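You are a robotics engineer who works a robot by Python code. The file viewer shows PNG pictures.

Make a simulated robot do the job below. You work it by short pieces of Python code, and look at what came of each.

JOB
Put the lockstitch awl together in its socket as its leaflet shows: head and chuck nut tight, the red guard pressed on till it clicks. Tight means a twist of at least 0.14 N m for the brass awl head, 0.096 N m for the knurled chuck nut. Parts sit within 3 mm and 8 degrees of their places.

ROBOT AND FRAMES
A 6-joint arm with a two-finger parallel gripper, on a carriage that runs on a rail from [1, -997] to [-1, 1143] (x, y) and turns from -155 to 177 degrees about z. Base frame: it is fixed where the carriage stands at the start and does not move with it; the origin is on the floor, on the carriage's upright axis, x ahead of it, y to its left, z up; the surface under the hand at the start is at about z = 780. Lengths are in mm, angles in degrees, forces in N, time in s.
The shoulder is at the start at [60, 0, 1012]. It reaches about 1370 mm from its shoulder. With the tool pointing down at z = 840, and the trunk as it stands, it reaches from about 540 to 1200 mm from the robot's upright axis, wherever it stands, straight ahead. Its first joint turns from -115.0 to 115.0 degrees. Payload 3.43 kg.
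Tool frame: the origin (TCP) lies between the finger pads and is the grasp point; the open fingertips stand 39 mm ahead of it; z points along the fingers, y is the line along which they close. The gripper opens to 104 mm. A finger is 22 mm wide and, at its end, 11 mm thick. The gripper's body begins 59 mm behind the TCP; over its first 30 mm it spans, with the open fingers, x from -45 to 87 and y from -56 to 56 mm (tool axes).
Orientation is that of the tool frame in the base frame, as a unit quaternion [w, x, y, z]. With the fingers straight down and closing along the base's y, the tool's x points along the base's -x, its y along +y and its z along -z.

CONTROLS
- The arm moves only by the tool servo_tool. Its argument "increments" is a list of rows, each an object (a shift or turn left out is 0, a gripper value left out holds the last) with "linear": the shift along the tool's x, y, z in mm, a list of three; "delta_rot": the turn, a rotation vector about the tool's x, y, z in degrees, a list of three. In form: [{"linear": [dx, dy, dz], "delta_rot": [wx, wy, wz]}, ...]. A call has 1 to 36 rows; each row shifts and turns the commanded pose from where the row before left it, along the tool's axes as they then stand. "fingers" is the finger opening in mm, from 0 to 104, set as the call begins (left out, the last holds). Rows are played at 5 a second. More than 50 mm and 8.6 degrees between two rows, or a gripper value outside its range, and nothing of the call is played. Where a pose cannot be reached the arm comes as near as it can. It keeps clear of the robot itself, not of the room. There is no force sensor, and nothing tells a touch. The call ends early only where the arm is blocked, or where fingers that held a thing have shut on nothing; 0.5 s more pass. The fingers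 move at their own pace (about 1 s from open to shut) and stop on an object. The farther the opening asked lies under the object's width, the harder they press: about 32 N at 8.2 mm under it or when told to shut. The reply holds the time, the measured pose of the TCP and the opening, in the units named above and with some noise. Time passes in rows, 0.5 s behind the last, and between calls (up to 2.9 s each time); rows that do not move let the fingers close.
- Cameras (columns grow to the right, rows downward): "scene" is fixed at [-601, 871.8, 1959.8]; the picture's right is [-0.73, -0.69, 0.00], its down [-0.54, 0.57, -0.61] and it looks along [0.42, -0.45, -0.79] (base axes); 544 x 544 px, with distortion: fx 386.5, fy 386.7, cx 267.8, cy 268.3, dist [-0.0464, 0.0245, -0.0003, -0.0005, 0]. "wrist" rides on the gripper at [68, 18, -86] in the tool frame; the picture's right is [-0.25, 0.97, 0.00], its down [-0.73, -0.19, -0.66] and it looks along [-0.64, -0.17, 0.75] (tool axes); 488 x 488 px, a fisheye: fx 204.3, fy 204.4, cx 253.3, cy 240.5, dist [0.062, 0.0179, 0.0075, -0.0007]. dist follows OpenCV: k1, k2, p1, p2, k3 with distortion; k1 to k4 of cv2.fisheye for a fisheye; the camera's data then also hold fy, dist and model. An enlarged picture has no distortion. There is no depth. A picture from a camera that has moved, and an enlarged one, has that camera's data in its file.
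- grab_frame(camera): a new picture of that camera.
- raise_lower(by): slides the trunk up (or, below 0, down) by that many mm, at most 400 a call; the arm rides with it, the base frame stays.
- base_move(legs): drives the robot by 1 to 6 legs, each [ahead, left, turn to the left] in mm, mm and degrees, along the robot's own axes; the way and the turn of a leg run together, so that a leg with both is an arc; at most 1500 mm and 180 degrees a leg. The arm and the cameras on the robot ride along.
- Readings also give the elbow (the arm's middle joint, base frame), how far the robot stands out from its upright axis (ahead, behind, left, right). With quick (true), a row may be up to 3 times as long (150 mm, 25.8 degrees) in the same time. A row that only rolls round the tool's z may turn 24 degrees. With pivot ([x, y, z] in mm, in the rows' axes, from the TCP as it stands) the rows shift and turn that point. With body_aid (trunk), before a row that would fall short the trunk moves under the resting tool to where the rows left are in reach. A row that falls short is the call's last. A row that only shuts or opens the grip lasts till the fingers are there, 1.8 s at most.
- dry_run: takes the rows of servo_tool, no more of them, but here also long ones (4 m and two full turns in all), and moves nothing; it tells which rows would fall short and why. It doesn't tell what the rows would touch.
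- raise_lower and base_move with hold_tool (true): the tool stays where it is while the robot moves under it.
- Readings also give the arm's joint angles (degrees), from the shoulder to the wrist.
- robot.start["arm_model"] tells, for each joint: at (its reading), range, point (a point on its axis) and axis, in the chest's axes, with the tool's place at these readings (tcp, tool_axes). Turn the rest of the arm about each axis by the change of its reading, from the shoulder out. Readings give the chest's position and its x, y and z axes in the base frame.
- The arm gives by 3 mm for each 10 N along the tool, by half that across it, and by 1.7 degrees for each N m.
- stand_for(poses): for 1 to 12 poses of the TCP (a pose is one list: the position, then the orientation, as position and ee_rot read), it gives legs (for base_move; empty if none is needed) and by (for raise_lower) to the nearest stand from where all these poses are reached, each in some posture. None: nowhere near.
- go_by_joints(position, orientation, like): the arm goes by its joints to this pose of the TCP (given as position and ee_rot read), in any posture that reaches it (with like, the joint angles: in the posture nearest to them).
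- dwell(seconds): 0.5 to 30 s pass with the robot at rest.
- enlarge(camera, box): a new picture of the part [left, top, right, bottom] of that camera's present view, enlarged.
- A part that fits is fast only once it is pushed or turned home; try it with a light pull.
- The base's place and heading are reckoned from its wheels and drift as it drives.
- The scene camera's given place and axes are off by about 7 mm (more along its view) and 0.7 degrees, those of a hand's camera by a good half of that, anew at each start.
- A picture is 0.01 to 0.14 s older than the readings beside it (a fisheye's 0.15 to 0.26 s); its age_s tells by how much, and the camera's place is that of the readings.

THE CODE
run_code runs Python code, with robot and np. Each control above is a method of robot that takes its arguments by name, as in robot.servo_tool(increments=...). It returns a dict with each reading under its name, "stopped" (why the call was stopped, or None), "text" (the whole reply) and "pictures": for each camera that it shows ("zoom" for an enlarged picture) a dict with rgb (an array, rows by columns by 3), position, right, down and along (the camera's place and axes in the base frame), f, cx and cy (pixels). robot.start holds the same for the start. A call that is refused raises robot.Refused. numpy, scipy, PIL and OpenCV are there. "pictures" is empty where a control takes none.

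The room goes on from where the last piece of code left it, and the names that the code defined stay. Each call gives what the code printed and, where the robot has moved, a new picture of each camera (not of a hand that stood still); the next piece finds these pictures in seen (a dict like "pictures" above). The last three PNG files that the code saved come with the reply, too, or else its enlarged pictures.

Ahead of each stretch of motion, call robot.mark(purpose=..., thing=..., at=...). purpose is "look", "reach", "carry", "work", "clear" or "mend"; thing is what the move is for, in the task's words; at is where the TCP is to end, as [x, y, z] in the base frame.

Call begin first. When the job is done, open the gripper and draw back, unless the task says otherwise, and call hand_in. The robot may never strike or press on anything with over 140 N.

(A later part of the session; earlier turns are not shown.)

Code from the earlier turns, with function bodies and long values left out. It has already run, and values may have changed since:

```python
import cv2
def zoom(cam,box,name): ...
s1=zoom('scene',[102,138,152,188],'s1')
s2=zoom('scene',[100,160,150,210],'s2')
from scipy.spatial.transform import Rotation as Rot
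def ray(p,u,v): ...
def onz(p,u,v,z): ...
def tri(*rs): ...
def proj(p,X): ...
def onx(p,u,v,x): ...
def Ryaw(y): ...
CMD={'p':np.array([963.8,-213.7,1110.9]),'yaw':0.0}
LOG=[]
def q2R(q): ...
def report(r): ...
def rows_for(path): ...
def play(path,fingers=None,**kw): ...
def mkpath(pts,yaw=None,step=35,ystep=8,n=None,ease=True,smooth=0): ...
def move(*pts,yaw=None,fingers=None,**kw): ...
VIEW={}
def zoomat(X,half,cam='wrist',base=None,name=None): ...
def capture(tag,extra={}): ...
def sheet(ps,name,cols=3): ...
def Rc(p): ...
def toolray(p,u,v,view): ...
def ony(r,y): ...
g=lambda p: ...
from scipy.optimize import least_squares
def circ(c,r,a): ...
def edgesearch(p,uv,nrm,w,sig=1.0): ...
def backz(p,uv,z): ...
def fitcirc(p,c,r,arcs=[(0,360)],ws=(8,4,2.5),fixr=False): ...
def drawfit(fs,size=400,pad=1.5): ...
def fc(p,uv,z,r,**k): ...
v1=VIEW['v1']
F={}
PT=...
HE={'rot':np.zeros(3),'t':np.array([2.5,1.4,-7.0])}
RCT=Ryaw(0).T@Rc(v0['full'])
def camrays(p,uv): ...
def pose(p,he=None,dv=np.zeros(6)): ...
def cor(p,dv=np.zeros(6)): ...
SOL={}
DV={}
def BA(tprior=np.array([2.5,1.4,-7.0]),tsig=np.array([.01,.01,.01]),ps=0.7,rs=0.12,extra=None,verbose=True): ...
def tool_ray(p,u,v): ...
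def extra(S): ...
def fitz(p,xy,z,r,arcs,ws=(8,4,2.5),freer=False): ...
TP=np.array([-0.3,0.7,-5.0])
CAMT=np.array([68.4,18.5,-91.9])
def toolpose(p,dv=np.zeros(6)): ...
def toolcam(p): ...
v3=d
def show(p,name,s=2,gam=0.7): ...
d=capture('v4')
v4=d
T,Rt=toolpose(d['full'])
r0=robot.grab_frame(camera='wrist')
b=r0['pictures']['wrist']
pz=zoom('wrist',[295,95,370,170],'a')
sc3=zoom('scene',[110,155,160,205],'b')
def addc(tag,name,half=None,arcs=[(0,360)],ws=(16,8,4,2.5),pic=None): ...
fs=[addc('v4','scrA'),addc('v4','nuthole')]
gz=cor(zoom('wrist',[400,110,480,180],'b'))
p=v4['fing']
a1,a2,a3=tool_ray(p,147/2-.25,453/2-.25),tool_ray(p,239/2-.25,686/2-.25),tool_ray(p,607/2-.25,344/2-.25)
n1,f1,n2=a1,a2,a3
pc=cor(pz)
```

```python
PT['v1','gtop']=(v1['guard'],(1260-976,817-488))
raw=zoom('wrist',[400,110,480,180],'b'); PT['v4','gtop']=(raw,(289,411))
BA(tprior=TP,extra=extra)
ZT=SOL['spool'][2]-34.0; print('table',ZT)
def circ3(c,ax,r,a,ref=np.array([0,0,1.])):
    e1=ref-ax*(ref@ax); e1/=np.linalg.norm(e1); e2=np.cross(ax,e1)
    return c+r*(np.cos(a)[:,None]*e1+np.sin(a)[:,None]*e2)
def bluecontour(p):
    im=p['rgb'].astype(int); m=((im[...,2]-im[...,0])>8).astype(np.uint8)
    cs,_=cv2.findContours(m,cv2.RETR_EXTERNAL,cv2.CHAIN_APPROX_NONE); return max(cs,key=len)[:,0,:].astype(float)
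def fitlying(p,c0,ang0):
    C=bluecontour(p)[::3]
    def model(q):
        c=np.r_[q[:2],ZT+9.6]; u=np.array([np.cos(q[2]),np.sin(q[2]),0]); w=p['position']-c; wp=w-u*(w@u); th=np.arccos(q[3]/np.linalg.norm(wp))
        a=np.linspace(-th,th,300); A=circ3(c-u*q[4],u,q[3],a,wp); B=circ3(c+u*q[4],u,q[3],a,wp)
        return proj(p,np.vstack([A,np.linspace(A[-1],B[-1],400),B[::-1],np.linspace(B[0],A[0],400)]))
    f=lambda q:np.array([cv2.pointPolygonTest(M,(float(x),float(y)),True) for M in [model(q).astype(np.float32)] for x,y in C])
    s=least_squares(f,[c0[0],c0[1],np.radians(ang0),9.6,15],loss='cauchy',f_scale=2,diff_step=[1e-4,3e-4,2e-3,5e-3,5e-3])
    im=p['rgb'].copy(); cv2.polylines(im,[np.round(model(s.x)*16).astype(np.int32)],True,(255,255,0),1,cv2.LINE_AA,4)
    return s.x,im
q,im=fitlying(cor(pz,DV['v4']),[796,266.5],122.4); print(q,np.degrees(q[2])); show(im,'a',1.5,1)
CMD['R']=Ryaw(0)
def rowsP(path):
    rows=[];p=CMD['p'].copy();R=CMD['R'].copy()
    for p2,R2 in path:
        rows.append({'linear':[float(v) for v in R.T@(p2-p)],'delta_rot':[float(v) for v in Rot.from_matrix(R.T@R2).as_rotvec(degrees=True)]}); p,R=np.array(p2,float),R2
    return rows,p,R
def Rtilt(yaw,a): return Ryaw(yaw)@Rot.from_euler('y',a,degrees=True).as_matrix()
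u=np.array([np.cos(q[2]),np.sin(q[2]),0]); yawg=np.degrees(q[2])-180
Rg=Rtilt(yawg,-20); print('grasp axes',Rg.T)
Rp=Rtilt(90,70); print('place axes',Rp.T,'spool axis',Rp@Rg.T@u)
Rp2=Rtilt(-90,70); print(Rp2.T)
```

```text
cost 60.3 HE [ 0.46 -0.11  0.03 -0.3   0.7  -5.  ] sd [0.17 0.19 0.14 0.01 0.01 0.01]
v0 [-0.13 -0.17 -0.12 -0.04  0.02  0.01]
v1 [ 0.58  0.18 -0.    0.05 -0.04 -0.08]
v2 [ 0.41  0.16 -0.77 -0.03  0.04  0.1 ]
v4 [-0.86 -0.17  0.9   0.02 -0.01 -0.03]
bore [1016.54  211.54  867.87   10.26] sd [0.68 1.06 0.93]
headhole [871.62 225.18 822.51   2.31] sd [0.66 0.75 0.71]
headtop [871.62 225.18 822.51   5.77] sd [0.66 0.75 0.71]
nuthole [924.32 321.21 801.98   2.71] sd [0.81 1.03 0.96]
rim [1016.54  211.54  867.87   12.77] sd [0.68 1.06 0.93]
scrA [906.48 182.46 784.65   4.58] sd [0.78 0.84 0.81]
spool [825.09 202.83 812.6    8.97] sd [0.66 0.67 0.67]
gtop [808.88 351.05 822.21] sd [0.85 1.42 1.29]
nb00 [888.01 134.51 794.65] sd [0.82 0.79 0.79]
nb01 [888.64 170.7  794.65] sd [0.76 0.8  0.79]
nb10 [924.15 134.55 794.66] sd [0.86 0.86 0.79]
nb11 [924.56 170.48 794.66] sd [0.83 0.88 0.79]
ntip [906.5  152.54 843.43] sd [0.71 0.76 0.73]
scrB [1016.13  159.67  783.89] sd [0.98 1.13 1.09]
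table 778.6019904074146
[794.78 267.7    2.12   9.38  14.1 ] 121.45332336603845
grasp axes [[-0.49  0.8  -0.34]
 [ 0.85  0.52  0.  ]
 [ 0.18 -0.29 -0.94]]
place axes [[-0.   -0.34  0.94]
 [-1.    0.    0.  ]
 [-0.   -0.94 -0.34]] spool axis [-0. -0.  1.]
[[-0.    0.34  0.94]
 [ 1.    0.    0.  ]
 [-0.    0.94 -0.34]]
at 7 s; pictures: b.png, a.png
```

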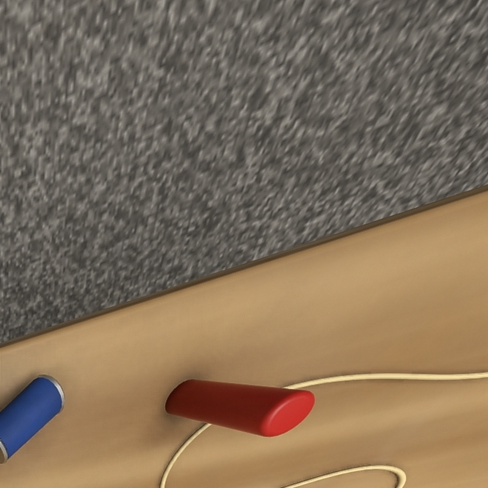

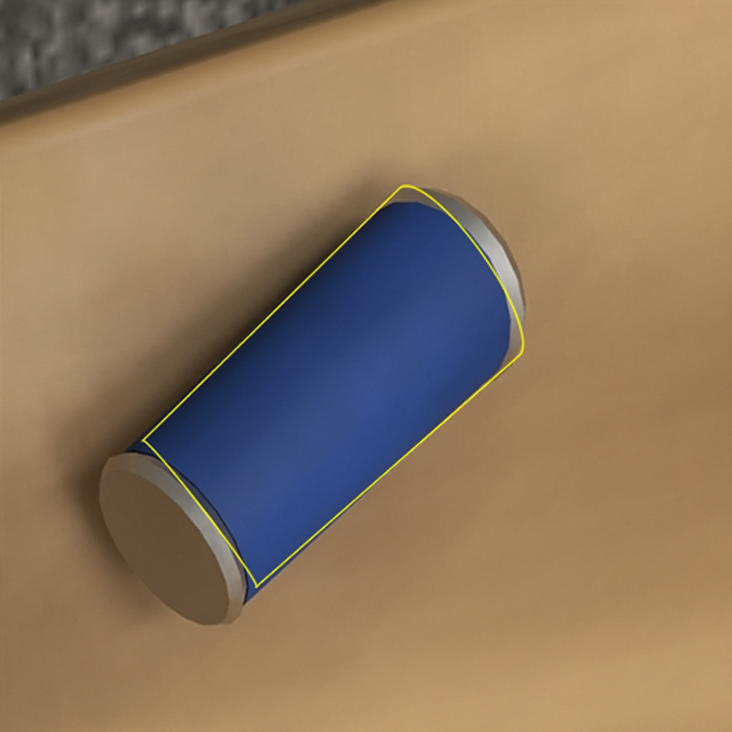

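```python
SP=[(s1,(146,116),SOL['bore'][:3]),(s1,(417,203),SOL['ntip']),(s1,(338,347),SOL['headhole'][:3]),(s1,(97,434),SOL['nuthole'][:3]),(s1,(394,341),SOL['scrA'][:3]),(s2,(202,299),SOL['gtop']),(s1,(449,389),SOL['spool'][:3]),(s1,(387,294),SOL['nb11']),(s1,(452,258),SOL['nb10'])]
def scor(p,x=None):
    x=SX if x is None else x
    R=Rot.from_rotvec(x[3:],degrees=True).as_matrix()@Rc(p); q=dict(p); q.update(position=p['position']+x[:3],right=R[:,0],down=R[:,1],along=R[:,2]); return q
s=least_squares(lambda x:np.concatenate([proj(scor(p,x),X)-uv for p,uv,X in SP]+[x[:3]/8,x[3:]/0.8]),np.zeros(6)); SX=s.x; print(SX,s.fun)
def fit5(p,c0,ang0,el0=0):
    C=bluecontour(p)[::2]
    def model(q):
        c=np.array(c0)+q[:3]; az=np.radians(ang0+q[3]); el=np.radians(el0+q[4]); u=np.array([np.cos(az)*np.cos(el),np.sin(az)*np.cos(el),np.sin(el)]); w=p['position']-c; wp=w-u*(w@u); th=np.arccos(9.5/np.linalg.norm(wp))
        a=np.linspace(-th,th,80); A=circ3(c-u*15,u,9.5,a,wp); B=circ3(c+u*15,u,9.5,a,wp)
        return proj(p,np.vstack([A,B[::-1]]))
    def f(q):
        M=model(q).astype(np.float32); return np.r_[[cv2.pointPolygonTest(M,(float(x),float(y)),True) for x,y in C],q[2]/(0.1 if p['f']>3000 else 100)]
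    def J(q): return np.array([(f(q+e*.1)-f(q-e*.1))/.2 for e in np.eye(5)]).T
    s=least_squares(f,np.zeros(5),jac=J,loss='soft_l1',f_scale=2)
    im=p['rgb'].copy(); cv2.polylines(im,[np.round(model(s.x)*16).astype(np.int32)],True,(255,255,0),1,cv2.LINE_AA,4)
    return s.x+np.r_[c0,ang0,el0],cv2.resize(im,(600,600))
qa,ia=fit5(cor(pz,DV['v4']),[795,267,790],122,-20); print(qa,pz['age_s'])
c0=onz(scor(sc3),305,339,ZT+9.5); print(c0)
qb,ib=fit5(scor(sc3),c0,130); print(qb,sc3['age_s'])
sc4=zoom('scene',[110,155,160,205],'b'); pz2=zoom('wrist',[295,95,370,170],'c')
sheet([ia,ib],'a',2)
```

```text
[-12.66  46.37  -9.59  -1.07  -0.43  -1.11] [ 2.2  -1.06 -1.29 -0.3   1.24 -1.38  2.6  -2.   -0.09 -0.8  -3.74  6.95
  0.26 -3.77 -0.45  0.16 -0.76  2.18 -1.58  5.8  -1.2  -1.34 -0.53 -1.39]
[795.85 266.53 787.47 116.73 -12.8 ] 0.184
[795.12 262.44 788.1 ]
[794.68 264.54 788.09 113.15  -3.14] 0.023
at 7 s; pictures: b.png, c.png, a.png
```

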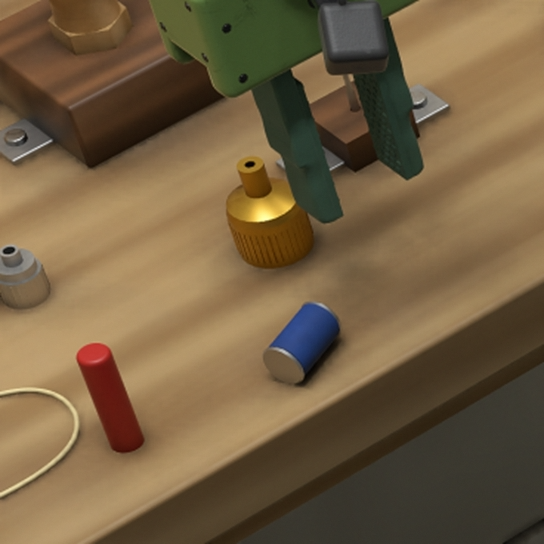

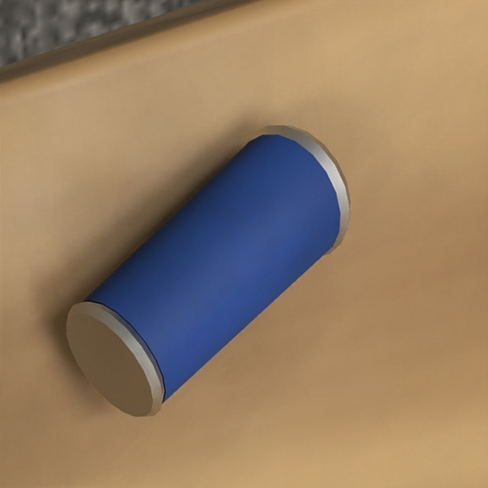

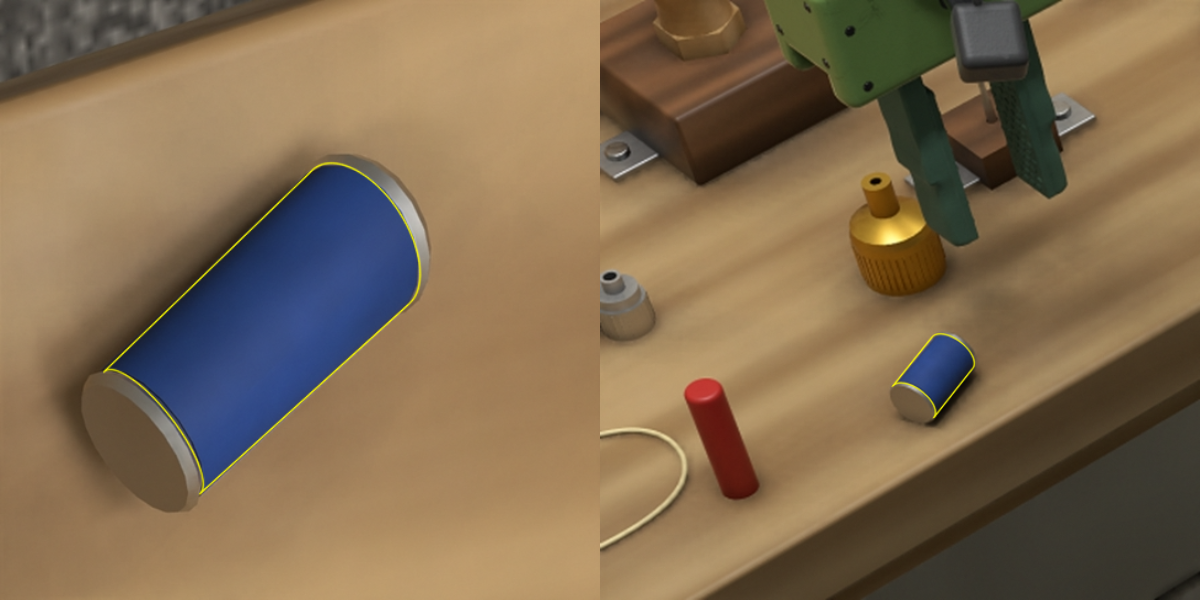

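```python
from scipy.spatial.transform import Slerp
def tipz(w): return float(np.interp(w,[0,19,31.7,49.4,104],[22.5,24.4,26.0,28.6,39]))
def report(r):
    Rm=q2R(r['ee_rot']); e=Rot.from_matrix(Rm@CMD['R'].T).as_rotvec(degrees=True)
    LOG.append(dict(cmd=CMD['p'].copy(),cmdR=CMD['R'].copy(),pos=np.array(r['position']),R=Rm,op=r['opening'],j=r['joint angles'],t=r['time']))
    print('t',r['time'],'cmd',CMD['p'],'err',np.array(r['position'])-CMD['p'],'rot',e,'open',r['opening'],'j',r['joint angles'],'chest',r['chest position'],'stop',r['stopped'])
    if 'wrist' in r['pictures']:
        T,Rt=toolpose(r['pictures']['wrist']); print('   by camera pose: err',T-CMD['p'],'rot',Rot.from_matrix(Rt@CMD['R'].T).as_rotvec(degrees=True))
def playP(path,fingers=None,hold=0):
    path=list(path); last=path[-1] if path else (CMD['p'],CMD['R']); path+=[last]*hold
    rows,p,R=rowsP(path); kw={} if fingers is None else {'fingers':float(fingers)}
    t0=LOG[-1]['t']; r=robot.servo_tool(increments=rows,**kw)
    CMD['p']=p;CMD['R']=R; report(r); print('   rows',len(rows),'expected',round(len(rows)*.2+.5,1),'took',round(r['time']-t0,1)); return r
def mkP(pts,R=None,step=35,rstep=8,n=None,ease=True,smooth=0,rwin=(0,1),off=np.zeros(3)):
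    # pts: way points of the tool point 'off'
    Ra=CMD['R']; R=Ra if R is None else R; off=np.array(off,float)
    P=np.array([CMD['p']+Ra@off]+[np.array(q,float) for q in pts])
    for _ in range(smooth):
        Q=[P[0]]
        for i in range(len(P)-1):
            if i>0: Q.append(.75*P[i]+.25*P[i+1])
            if i<len(P)-2: Q.append(.25*P[i]+.75*P[i+1])
        Q.append(P[-1]);P=np.array(Q)
    rv=Rot.from_matrix(Ra.T@R).as_rotvec(degrees=True) if np.ndim(R)==2 else np.array(R,float)
    L=np.r_[0,np.cumsum(np.linalg.norm(np.diff(P,axis=0),axis=1))]
    def build(n):
        w=np.minimum(1,np.minimum(np.arange(n)+1,n-np.arange(n))/2.5) if ease else np.ones(n)
        s=np.r_[0,np.cumsum(w/w.sum())]; k=np.clip((s-rwin[0])/(rwin[1]-rwin[0]),0,1); out=[]
        for t,kk in zip(s[1:],k[1:]):
            Rr=Ra@Rot.from_rotvec(rv*kk,degrees=True).as_matrix()
            out.append((np.array([np.interp(t*L[-1],L,P[:,j]) for j in range(3)])-Rr@off,Rr))
        return out,np.diff(s).max()*L[-1],np.diff(k).max()*np.linalg.norm(rv)
    if n: return build(n)[0]
    n=1
    while True:
        out,a,b=build(n)
        if a<=step and b<=rstep: return out
        n+=1
def moveP(*pts,R=None,fingers=None,hold=1,**kw): return playP(mkP(pts,R,**kw),fingers,hold)
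def newview(tag):
    VIEW[tag]={'full':robot.grab_frame(camera='wrist')['pictures']['wrist'],'cmd':CMD['p'].copy(),'R':CMD['R'].copy(),'log':LOG[-1]}; return VIEW[tag]
az=115.; u=np.array([np.cos(np.radians(az)),np.sin(np.radians(az)),0]); c=np.array([795,265.5,ZT+9.5])
Rg=Rtilt(az-180,-20)
tipc=c+u*9; tipc[2]=ZT+6
Pg=tipc-Rg[:,2]*tipz(19); Ph=Pg-Rg[:,2]*38
print(Pg,Ph)
robot.mark(purpose='mend',thing='blue thread spool',at=[float(v) for v in Pg])
r=moveP([810,235,858],Ph,R=Rg,fingers=46,smooth=2)
v5=newview('v5')
v5['sp']=zoomat(c,55,base=cor(v5['full']))
qa,ia=fit5(cor(v5['sp']),c,az,0); print(qa); sheet([ia],'a',1)
```

```text
[787.67 281.22 807.53] [782.18 293.   843.24]
t 8.6 cmd [782.18 293.   843.24] err [ 22.92 -44.6   11.46] rot [ 5.67  8.63 31.16] open 45.8 j [-21.2, 45.9, 0.0, 108.3, -25.2, 24.2, 77.3] chest [0.2, -0.6, 1011.8] stop None
   rows 12 expected 2.9 took 1.6
[797.57 256.52 782.41 113.1   -5.64]
at 9 s; pictures: scene, wrist, a.png
```

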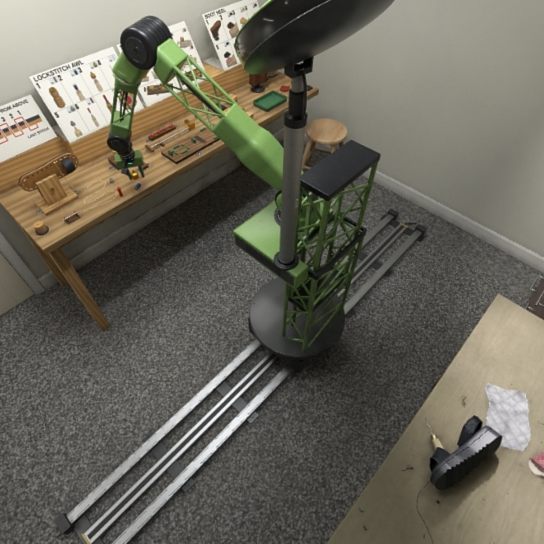

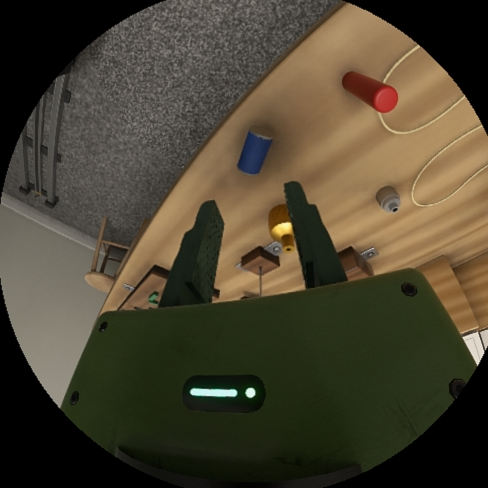

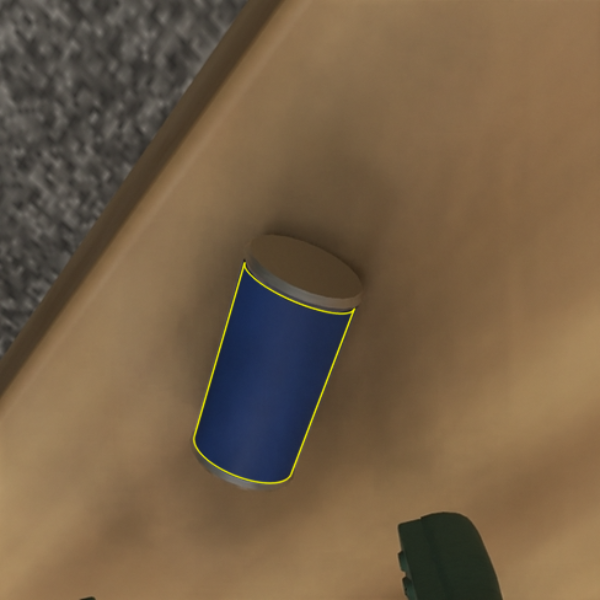

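```python
print(r['text']); print(r.keys()); print({k:v for k,v in r.items() if k not in('pictures','text')})
print(r['pictures'].keys())
b=robot.grab_frame(camera='wrist'); print(b['text'],b['pictures']['wrist']['position'],v5['full']['position'],seen['wrist']['position'],b['pictures']['wrist']['age_s'])
print(robot.dry_run(increments=[{'linear':[0,0,-1]}]))
sc5=zoom('scene',[95,135,165,205],'b')
import inspect
print([m for m in dir(robot) if not m.startswith('_')])
```

```text
time: 8.6
position: [805.1, 248.4, 854.7]
ee_rot: [0.078, 0.285, 0.954, -0.049]
opening: 45.8
joint angles: [-21.2, 45.9, 0.0, 108.3, -25.2, 24.2, 77.3]
elbow: [551.1, 191.0, 1455.5]
out of reach, approached as far as the arm can: row 6 (row 6: the arm would meet the robot's body; short by 4.0 mm and 3.0 degrees)
joints allow a turn about the tool's z of: [90.0, -250.0]
trunk travel left (down, up): [-627.0, 363.0]
robot x, y, heading: [-2.4, -0.4, 0.1]
stands out: [852.0, 249.0, 1373.0, 1228.0]
chest position: [0.2, -0.6, 1011.8]
chest axes: [[1.0, -0.0002, 0.0], [0.0002, 1.0, 0.0], [0.0, 0.0, 1.0]]
dict_keys(['stopped', 'text', 'time', 'position', 'ee_rot', 'opening', 'joint angles', 'elbow', 'out of reach, approached as far as the arm can', "joints allow a turn about the tool's z of", 'trunk travel left (down, up)', 'robot x, y, heading', 'stands out', 'chest position', 'chest axes', 'pictures'])
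{'stopped': None, 'time': 8.6, 'position': [805.1, 248.4, 854.7], 'ee_rot': [0.078, 0.285, 0.954, -0.049], 'opening': 45.8, 'joint angles': [-21.2, 45.9, 0.0, 108.3, -25.2, 24.2, 77.3], 'elbow': [551.1, 191.0, 1455.5], 'out of reach, approached as far as the arm can': "row 6 (row 6: the arm would meet the robot's body; short by 4.0 mm and 3.0 degrees)", "joints allow a turn about the tool's z of": [90.0, -250.0], 'trunk travel left (down, up)': [-627.0, 363.0], 'robot x, y, heading': [-2.4, -0.4, 0.1], 'stands out': [852.0, 249.0, 1373.0, 1228.0], 'chest position': [0.2, -0.6, 1011.8], 'chest axes': [[1.0, -0.0002, 0.0], [0.0002, 1.0, 0.0], [0.0, 0.0, 1.0]]}
dict_keys([])
taken [747.  311.  927.1] [747.  311.  927.1] [747.  311.  927.1] 0.177
{'stopped': None, 'text': 'every row is in reach', 'every row is in reach': '', 'pictures': {}}
['Refused', 'start']
at 9 s; pictures: scene, wrist, b.png
```

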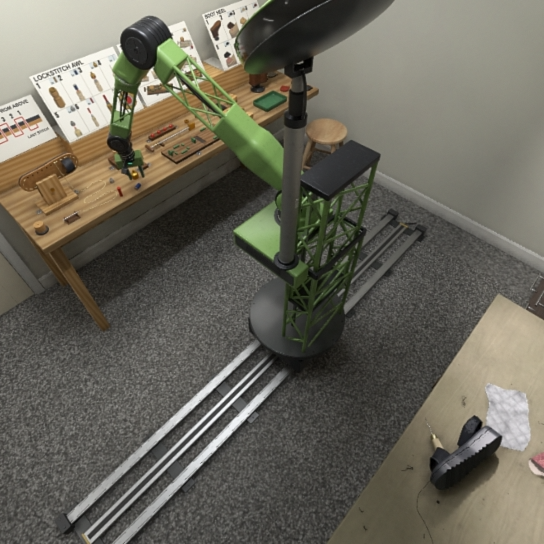

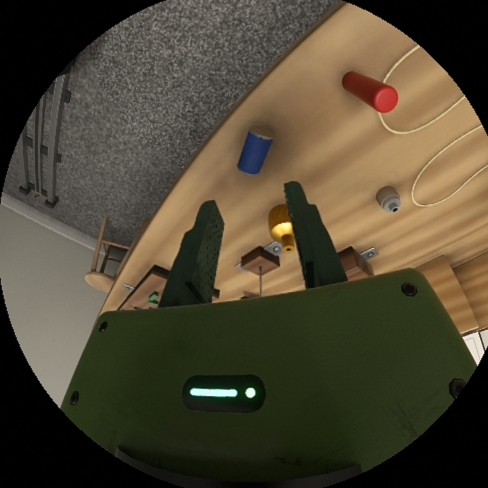

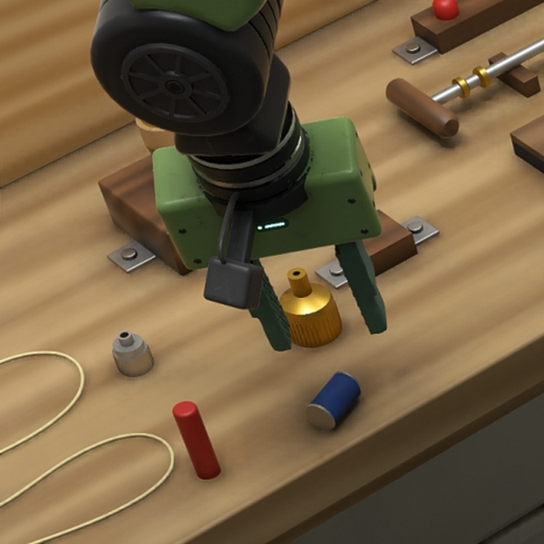

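```python
T,Rt=toolpose(v5['full']); Rm=q2R(r['ee_rot'])
print(T,Rot.from_matrix(Rt@Rm.T).as_rotvec(degrees=True))
CMD['p']=np.array([824.89,201.22,847.61]);CMD['R']=Ryaw(0)
path=mkP(([810,235,858],Ph),Rg,smooth=2)
for i in (4,5): print(i+1,path[i][0],Rot.from_matrix(Rm@path[i][1].T).as_rotvec(degrees=True))
d=np.linalg.norm(Rot.from_matrix(path[4][1].T@path[5][1]).as_rotvec(degrees=True)); k=1-3.0/d
CMD['p']=path[4][0]*(1-k)+path[5][0]*k; CMD['R']=Slerp([0,1],Rot.from_matrix([path[4][1],path[5][1]]))(k).as_matrix()
print(CMD['p'],Rot.from_matrix(Rm@CMD['R'].T).as_rotvec(degrees=True))
def dry(path):
    try: return robot.dry_run(increments=rowsP(path)[0])['text']
    except robot.Refused as e: return 'REF '+str(e)
def R2q(R):
    q=Rot.from_matrix(R).as_quat(); return [float(q[3]),float(q[0]),float(q[1]),float(q[2])]
print(dry([(Ph,Rg),(Pg,Rg)]))
for a in (0,-10,10,20):
    R=Rtilt(az-180,a); P=tipc-R[:,2]*24.4
    print(a,dry([(P-R[:,2]*38,R),(P,R)]))
print('guard',dry([(np.array([808,350,900.]),Ryaw(0)),(np.array([808,350,830.]),Ryaw(0))]))
print('nut',dry([(np.array([924,321,900.]),Ryaw(0)),(np.array([924,321,805.]),Ryaw(0))]))
Rp=Rtilt(-90,70); Pp=np.array([1016,212,880.])-Rp[:,2]*24
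print(robot.stand_for(poses=[list(map(float,Pg))+R2q(Rg),list(map(float,Pp))+R2q(Rp),[808,350,830]+R2q(Ryaw(0))])['text'])
```

```text
[804.37 247.21 854.8 ] [-0.11  0.02  0.  ]
5 [806.31 242.48 854.64] [-0.62 -1.17 -4.43]
6 [801.66 252.3  853.02] [0.59 0.72 2.41]
[803.6  248.21 853.7 ] [ 0.09 -0.07 -0.44]
would fall short: row 1, 2 (row 1: the arm would meet the robot's body; short by 51.0 mm and 33.0 degrees; no clear posture reaches the last pose from here; it does with the tool turned by [11.0, 27.0, -7.0] degrees about the base axes; with body_aid the robot looks for a place from which the rows are in reach)
0 every row is in reach
-10 would fall short: row 1, 2 (row 1: the arm would meet the robot's body; short by 39.0 mm and 32.0 degrees; no clear posture reaches the last pose from here; it does with the tool turned by [5.0, 14.0, -2.0] degrees about the base axes; with body_aid the robot looks for a place from which the rows are in reach)
10 every row is in reach
20 every row is in reach
guard would fall short: row 1, 2 (row 1: the arm would meet the robot's body; short by 111.0 mm and 34.0 degrees; no clear posture reaches the last pose from here; it does with the tool turned by [21.0, 21.0, 0.0] degrees about the base axes; with body_aid the robot looks for a place from which the rows are in reach)
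nut every row is in reach
legs: [[0.0, 0.0, 15.0]]
by: 0.0
at 9 s; pictures: scene, wrist
```

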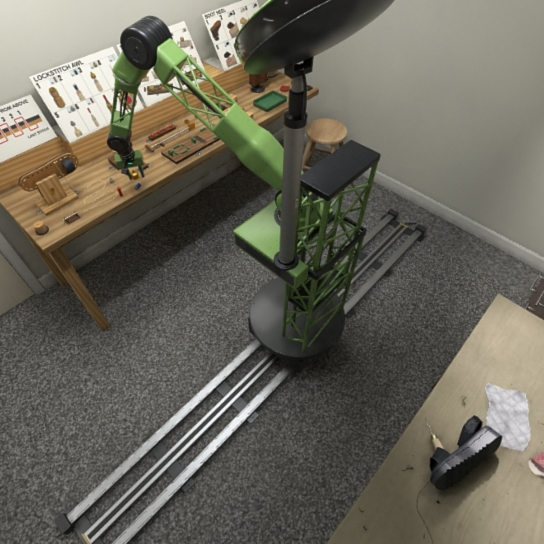

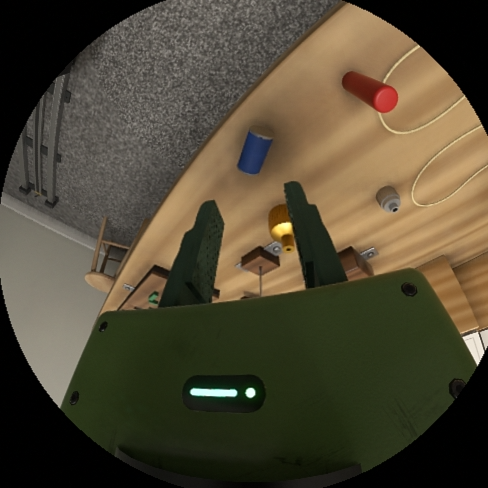

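```python
r=robot.base_move(legs=[[0,0,15]],hold_tool=True); print(r['text']); report(r)
v6=newview('v6')
T,Rt=toolpose(v6['full']); print(T,Rot.from_matrix(Rt@CMD['R'].T).as_rotvec(degrees=True))
b=cor(v6['full'])
v6['sp']=zoomat(c,45,base=b); v6['needle']=zoomat(SOL['ntip']-[0,0,35],42,base=b); v6['nut']=zoomat(SOL['nuthole'][:3],30,base=b); v6['guard']=zoomat(SOL['gtop']-[0,0,15],42,base=b)
sheet([v6[k] for k in ['sp','needle','nut','guard']],'a',2)
```

```text
time: 11.2
position: [805.0, 247.9, 855.0]
ee_rot: [0.079, 0.284, 0.954, -0.048]
opening: 45.8
joint angles: [-5.0, 45.7, 0.0, 108.9, -25.4, 23.5, 76.3]
elbow: [551.6, 195.1, 1462.5]
trunk travel left (down, up): [-627.0, 363.0]
robot x, y, heading: [2.3, 1.0, 14.8]
stands out: [896.0, 445.0, 1361.0, 1221.0]
chest position: [0.1, -0.4, 1011.8]
chest axes: [[0.9662, 0.2577, 0.0], [-0.2577, 0.9662, -0.0002], [-0.0001, 0.0001, 1.0]]
t 11.2 cmd [803.6  248.21 853.7 ] err [ 1.4  -0.31  1.3 ] rot [ 0.16 -0.2  -0.31] open 45.8 j [-5.0, 45.7, 0.0, 108.9, -25.4, 23.5, 76.3] chest [0.1, -0.4, 1011.8] stop None
[804.4  246.16 855.09] [ 0.15 -0.12 -0.31]
at 11 s; pictures: scene, wrist, a.png
```

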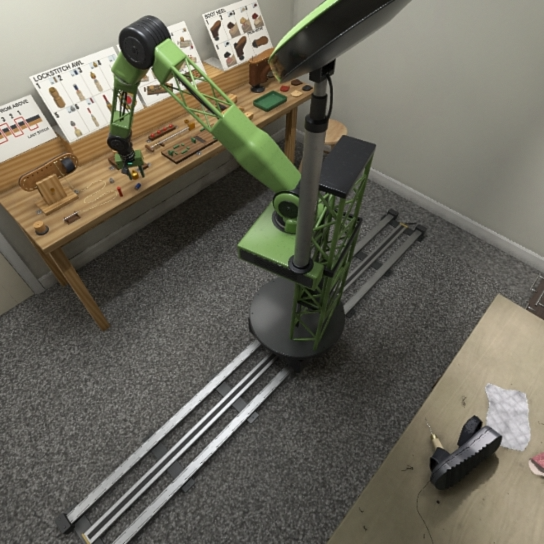

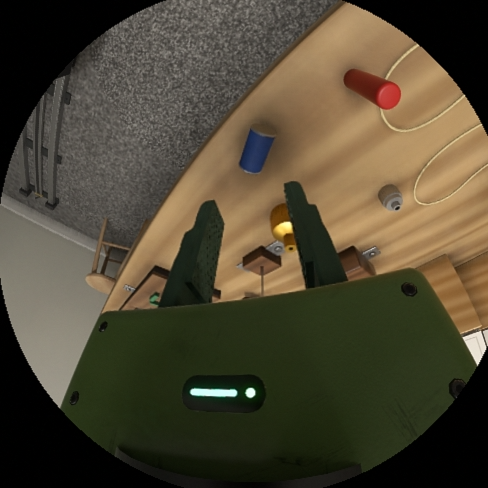

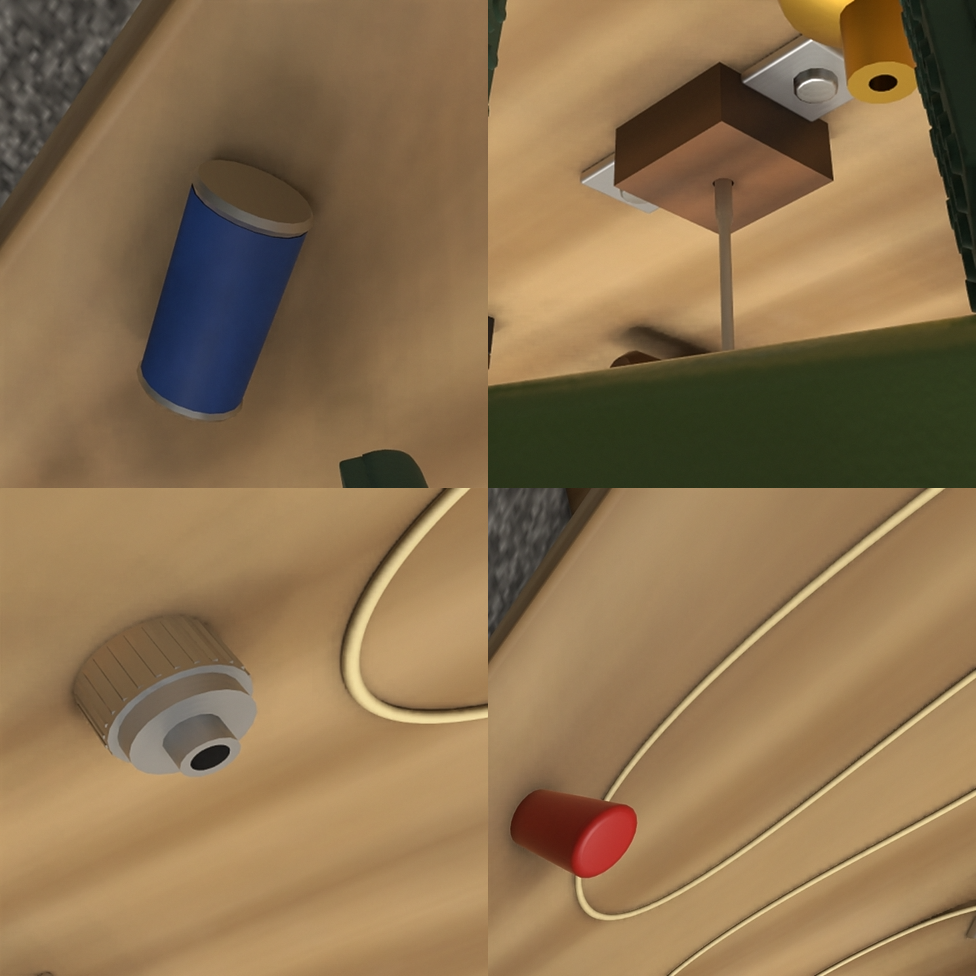

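```python
OLD={'v0','v1','v2','v3','v4','v5'}; DRIFT=np.zeros(3)
def BA(tprior=TP,tsig=np.array([.01,.01,.01]),ps=0.7,rs=0.12,extra=extra,verbose=True):
    global DRIFT
    views=sorted({k[0] for k in list(F)+list(PT)}); cs=sorted({k[1] for k in F}); pts=sorted({k[1] for k in PT})
    x0=[HE['rot'],HE['t'],DRIFT]+[DV.get(v,np.zeros(6)) for v in views]
    for c in cs:
        f=[F[k] for k in F if k[1]==c][-1]; x0.append(SOL.get(c,np.r_[f['c'],f['r']]))
    for q in pts:
        x0.append(SOL[q] if q in SOL else tri(*[ray(cor(PT[k][0]),*PT[k][1]) for k in PT if k[1]==q])[0])
    x0=np.concatenate(x0)
    CR={k:camrays(f['p'],f['e'][::3]) for k,f in F.items()}; PR={k:camrays(*v)[0] for k,v in PT.items()}
    def unpack(x):
        i=9; dv={};S={}
        for v in views: dv[v]=x[i:i+6];i+=6
        for c in cs: S[c]=x[i:i+4];i+=4
        for q in pts: S[q]=x[i:i+3];i+=3
        return dv,S
    def mean(x,v):
        if v not in OLD: return np.zeros(6)
        o=VIEW[v]['full']['position']; a=np.radians(x[8]); return np.array([x[6]-a*o[1],x[7]+a*o[0],0,0,0,x[8]])
    def res(x):
        dv,S=unpack(x); out=[x[:3]/0.6,(x[3:6]-tprior)/tsig,x[6:9]/[3,3,.4]]; P={}
        for v in views:
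            P[v]=pose(VIEW[v]['full'],x[:6],dv[v]); e=dv[v]-mean(x,v); out+= [e[:3]/ps,e[3:]/rs]
        for (v,c),d in CR.items():
            o,R=P[v]; D=d@R.T; X=o+D*((S[c][2]-o[2])/D[:,2])[:,None]
            e=(np.hypot(X[:,0]-S[c][0],X[:,1]-S[c][1])-S[c][3])/(np.linalg.norm(S[c][:3]-o)*0.0006)
            out.append(e/np.sqrt(1+(e/1.5)**2)**.5)
        for (v,q),d in PR.items():
            o,R=P[v]; D=R@d; D/=np.linalg.norm(D); w=S[q]-o; e=np.cross(D,w/np.linalg.norm(w))/0.0009; out.append(e/(1+e@e/4)**.25)
        if extra: out.append(np.array(extra(S)))
        return np.concatenate(out)
    s=least_squares(res,x0,method='trf',max_nfev=30)
    dv,S=unpack(s.x); HE['rot']=s.x[:3];HE['t']=s.x[3:6]; DRIFT=s.x[6:9]; SOL.update(S);DV.update(dv)
    sd=np.sqrt(np.diag(np.linalg.pinv(s.jac.T@s.jac))); sdv,sS=unpack(sd)
    print('cost',round(s.cost,1),'HE',s.x[:9],'sd',sd[:9])
    if verbose:
        for v in views: print(v,dv[v]-mean(s.x,v))
        for k in S: print(k,S[k],'sd',sS[k][:3])
fs=[addc('v6','nuthole',pic=v6['nut'],ws=(30,10,4,2.5))]
F['v6','headhole']=fc(cor(v6['needle']),(395,83),822.5,2.3);F['v6','headtop']=fc(cor(v6['needle']),(395,83),822.5,5.77,ws=(4,2.5));F['v6','scrA']=fc(cor(v6['needle']),(328,89),784.6,4.55,ws=(4,2.5))
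F['v6','nuthole']=fc(cor(v6['nut']),(210,270),802,2.7)
for k,uv in [('nb01',(234,121)),('nb00',(127,185)),('nb11',(345,180))]: PT['v6',k]=(v6['needle'],uv)
PT['v6','gtop']=(v6['guard'],(608-488,842-488))
BA()
def fitflat(p,c0,ang0,z=None):
    C=bluecontour(p)[::2]
    def model(q):
        c=np.r_[np.array(c0[:2])+q[:2],ZT+9.5]; az=np.radians(ang0+q[2]); u=np.array([np.cos(az),np.sin(az),0]); w=p['position']-c; wp=w-u*(w@u); rr=9.4+q[3]; th=np.arccos(rr/np.linalg.norm(wp))
        a=np.linspace(-th,th,80); A=circ3(c-u*(15+q[4]),u,rr,a,wp); B=circ3(c+u*(15+q[4]),u,rr,a,wp)
        return proj(p,np.vstack([A,B[::-1]]))
    def f(q):
        M=model(q).astype(np.float32); return np.array([cv2.pointPolygonTest(M,(float(x),float(y)),True) for x,y in C])
    def J(q): return np.array([(f(q+e*.1)-f(q-e*.1))/.2 for e in np.eye(5)]).T
    s=least_squares(f,np.zeros(5),jac=J,loss='soft_l1',f_scale=2)
    im=p['rgb'].copy(); cv2.polylines(im,[np.round(model(s.x)*16).astype(np.int32)],True,(255,255,0),1,cv2.LINE_AA,4)
    return s.x+np.r_[c0[:2],ang0,9.4,15],cv2.resize(im,(600,600))
ZT=SOL['spool'][2]-34
qa,ia=fitflat(cor(v6['sp'],DV['v6']),[795,262],113); print(qa,ZT)
qb,ib=fit5(cor(v6['sp'],DV['v6']),[795,262,788],113); print(qb)
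sheet([ia,ib],'a',2)
```

```text
v6 nuthole [ 0.75 -1.07  0.  ] 2.734 2.707 0.015
cost 115.4 HE [ 0.34  0.09 -0.03 -0.3   0.7  -5.    0.21 -2.48  0.02] sd [0.12 0.16 0.13 0.01 0.01 0.01 1.07 1.81 0.12]
v0 [-0.02 -0.07 -0.11 -0.03  0.01 -0.02]
v1 [ 0.37  0.19  0.06  0.07 -0.06 -0.08]
v2 [ 0.45 -0.26 -0.45  0.08  0.13  0.17]
v4 [-0.79  0.    1.15  0.06  0.08 -0.04]
v6 [-0.01  0.14 -0.64 -0.22 -0.03 -0.06]
bore [1016.68  210.45  868.78   10.28] sd [0.97 1.27 0.72]
headhole [871.81 223.59 823.12   2.31] sd [0.87 0.88 0.59]
headtop [871.8  223.59 823.13   5.79] sd [0.87 0.88 0.59]
nuthole [924.36 320.03 802.62   2.72] sd [0.92 0.99 0.78]
rim [1016.68  210.46  868.78   12.8 ] sd [0.97 1.27 0.72]
scrA [907.13 181.2  784.87   4.56] sd [1.   0.99 0.7 ]
spool [825.44 201.08 813.1    8.96] sd [0.88 0.83 0.58]
gtop [808.37 346.03 825.98] sd [0.8  0.81 0.78]
nb00 [888.81 133.2  795.32] sd [1.08 1.01 0.68]
nb01 [889.05 169.22 795.31] sd [1.   0.97 0.68]
nb10 [924.66 133.37 795.32] sd [1.12 1.06 0.68]
nb11 [924.96 169.18 795.32] sd [1.05 1.03 0.68]
ntip [906.93 151.15 843.86] sd [1.02 0.99 0.64]
scrB [1016.85  158.88  784.34] sd [1.22 1.28 0.94]
[795.96 259.93 114.6    9.15  15.2 ] 779.1014570011449
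[797.89 257.65 783.71 113.75  -5.59]
at 11 s; pictures: a.png
```

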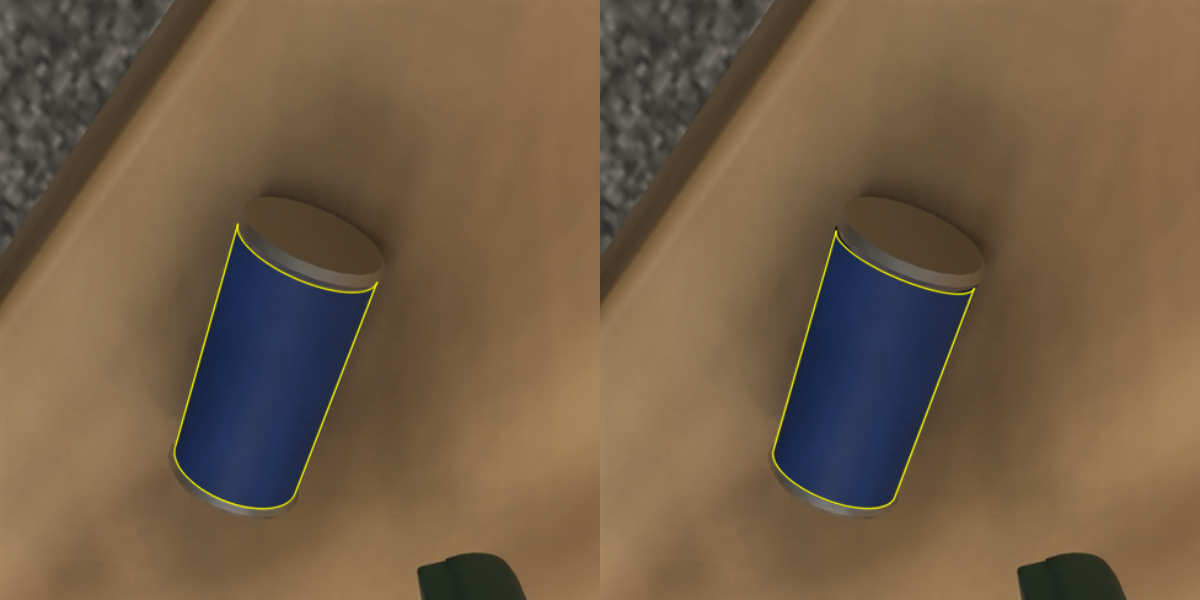

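```python
CMD['p']=np.array([804.9,247.4,854.9]); CMD['R']=Rot.from_rotvec([0.13,-0.16,-0.33],degrees=True).as_matrix()@CMD['R']
KN={'stopped','text','time','position','ee_rot','opening','joint angles','elbow','trunk travel left (down, up)','robot x, y, heading','stands out','chest position','chest axes','pictures'}
def playP(path,fingers=None,hold=0):
    path=list(path); last=path[-1] if path else (CMD['p'],CMD['R']); path+=[last]*hold
    t=dry(path)
    if t!='every row is in reach': raise RuntimeError(t)
    rows,p,R=rowsP(path); kw={} if fingers is None else {'fingers':float(fingers)}
    t0=LOG[-1]['t']; r=robot.servo_tool(increments=rows,**kw)
    CMD['p']=p;CMD['R']=R; report(r)
    T,Rt=toolpose(robot.grab_frame(camera='wrist')['pictures']['wrist']); LOG[-1].update(T=T,Rt=Rt)
    print('   cam err',T-CMD['p'],'rot',Rot.from_matrix(Rt@CMD['R'].T).as_rotvec(degrees=True),'| rows',len(rows),'took',round(r['time']-t0,1),{k:v for k,v in r.items() if k not in KN})
    if r['stopped'] or any('reach' in k for k in r): raise RuntimeError(r['text'])
    return r
az=114.5; u=np.array([np.cos(np.radians(az)),np.sin(np.radians(az)),0]); c=np.array([796,260,ZT+9.5])
Rg=Rtilt(az-180,-20)
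tipc=c+u*9; tipc[2]=ZT+6
Pg=tipc-Rg[:,2]*tipz(19); Ph=Pg-Rg[:,2]*30
Rp=Rtilt(-90,70); Pp=np.array([1016,210,880.])-Rp[:,2]*24
print(dry([(Ph,Rg),(Pg,Rg),(Pg+[0,0,70],Rg),(Pp+[0,0,50],Rp),(Pp,Rp)]))
robot.mark(purpose='mend',thing='blue thread spool',at=[float(v) for v in Pg])
r=moveP(Ph+[3,-5,14],Ph,R=Rg,smooth=2)
v7=newview('v7')
v7['sp']=zoomat(c,55,base=cor(v7['full']))
qa,ia=fitflat(cor(v7['sp']),c,az); print(qa); sheet([ia],'a',1)
```

```text
every row is in reach
t 13.1 cmd [784.55 285.12 836.22] err [-0.85  0.98 -1.02] rot [-0.16 -0.03 -0.05] open 45.8 j [-10.9, 48.0, 0.0, 108.1, -41.7, 31.3, 128.7] chest [0.2, -0.5, 1011.8] stop None
   cam err [-1.33 -1.76  0.99] rot [-0.21 -0.06  0.1 ] | rows 7 took 1.9 {"joints allow a turn about the tool's z of": [40.0, -300.0]}
[794.2  256.94 114.41   9.23  15.56]
at 13 s; pictures: scene, wrist, a.png
```

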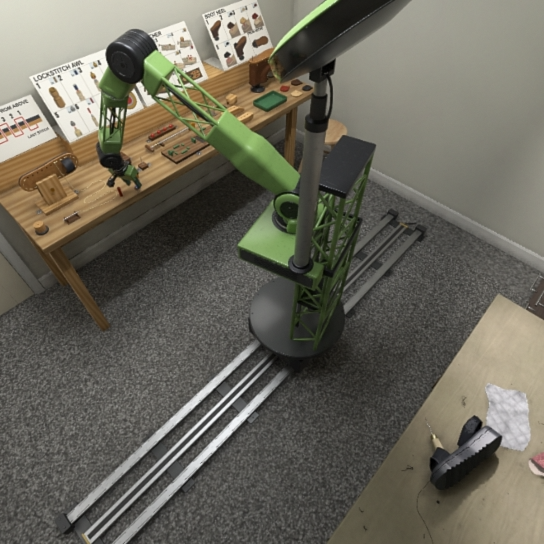

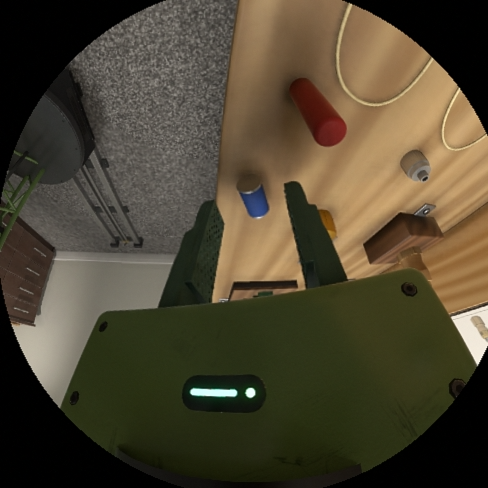

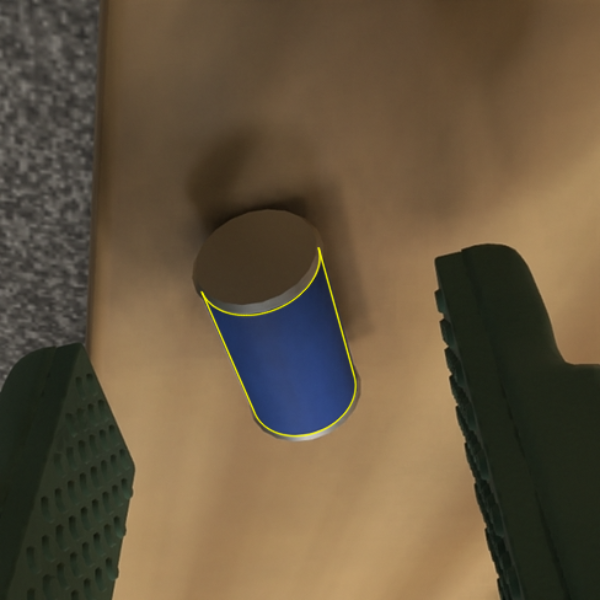

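```python
c=np.array([795,260,ZT+9.9]); tipc=c+u*9; tipc[2]=ZT+6.6
Pg=tipc-Rg[:,2]*tipz(19)
r=moveP(Pg-Rg[:,2]*4.5,step=11)
v8=newview('v8')
v8['sp']=zoomat(c,55,base=cor(v8['full']))
def cmdcam(p):
    R=CMD['R']@RCT@Rot.from_rotvec(HE['rot'],degrees=True).as_matrix(); q=dict(p); q.update(position=CMD['p']+CMD['R']@CAMT,right=R[:,0],down=R[:,1],along=R[:,2]); return q
qa,ia=fitflat(cmdcam(v8['sp']),c,az); print(qa); sheet([ia],'a',1)
sc5=zoom('scene',[113,160,158,205],'b')
```

```text
t 14.1 cmd [787.17 277.18 812.86] err [-1.17  0.32  0.44] rot [-0.25  0.03 -0.06] open 45.8 j [-10.3, 49.6, 0.0, 108.3, -44.1, 29.8, 130.8] chest [0.3, -0.4, 1011.8] stop None
   cam err [-0.   -1.18  1.21] rot [-0.21  0.05 -0.05] | rows 5 took 1.0 {"joints allow a turn about the tool's z of": [40.0, -300.0]}
[795.46 261.54 114.41   8.91  14.99]
at 14 s; pictures: scene, wrist, a.png, b.png
```

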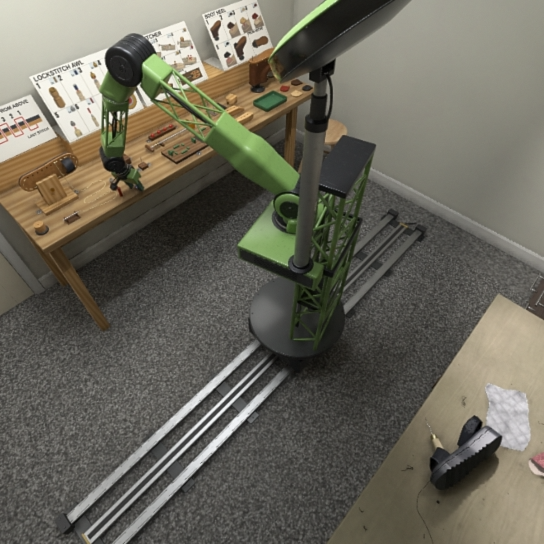

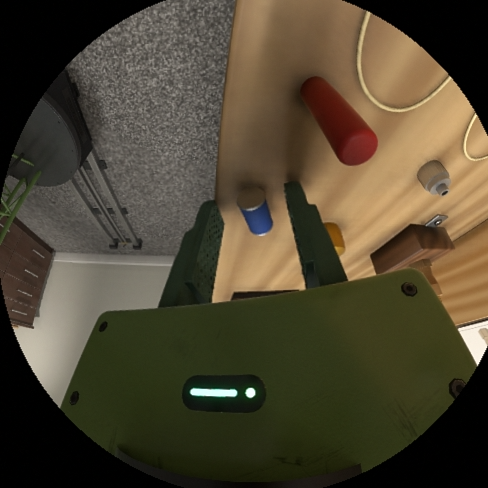

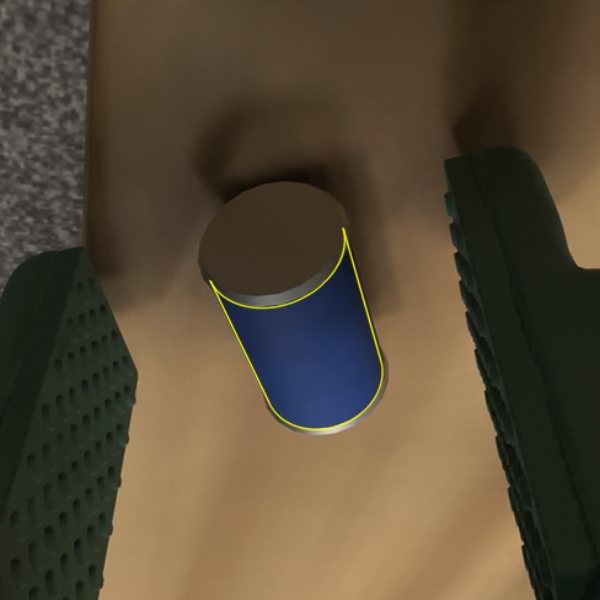

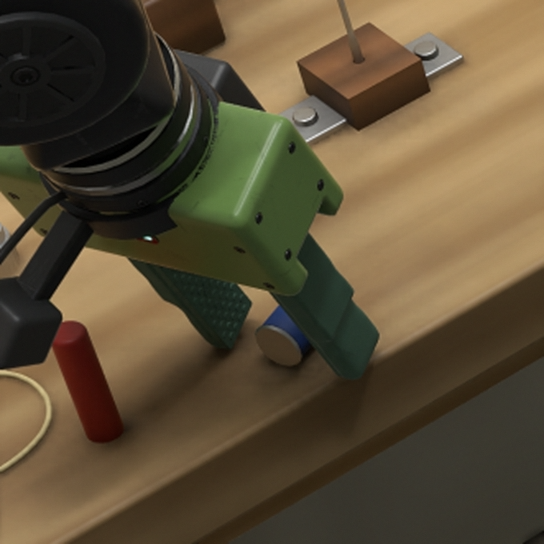

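```python
r=moveP(Pg+Rg[:,1]*0.8+[0,0,-0.7],n=2,fingers=25,hold=0)
r=playP([],fingers=13,hold=3)
v9=newview('v9')
v9['sp']=zoomat(c,50,base=cor(v9['full']))
show(v9['sp'],'a',1.6)
```

```text
t 15.0 cmd [788.53 276.12 807.93] err [-0.93 -0.12  0.67] rot [-0.25  0.03 -0.06] open 24.6 j [-10.2, 50.0, 0.0, 108.3, -44.6, 29.5, 131.2] chest [0.2, -0.5, 1011.8] stop None
   cam err [-1.35 -1.52  1.06] rot [-0.23  0.09 -0.02] | rows 2 took 0.9 {"joints allow a turn about the tool's z of": [40.0, -300.0]}
t 15.9 cmd [788.53 276.12 807.93] err [-0.83 -0.12  0.47] rot [-0.25  0.03 -0.06] open 19.2 j [-10.2, 50.1, 0.0, 108.3, -44.6, 29.5, 131.2] chest [0.2, -0.5, 1011.8] stop None
   cam err [-1.35 -1.52  0.85] rot [-0.23  0.09 -0.02] | rows 3 took 0.9 {"joints allow a turn about the tool's z of": [40.0, -300.0]}
at 16 s; pictures: scene, wrist, a.png
```

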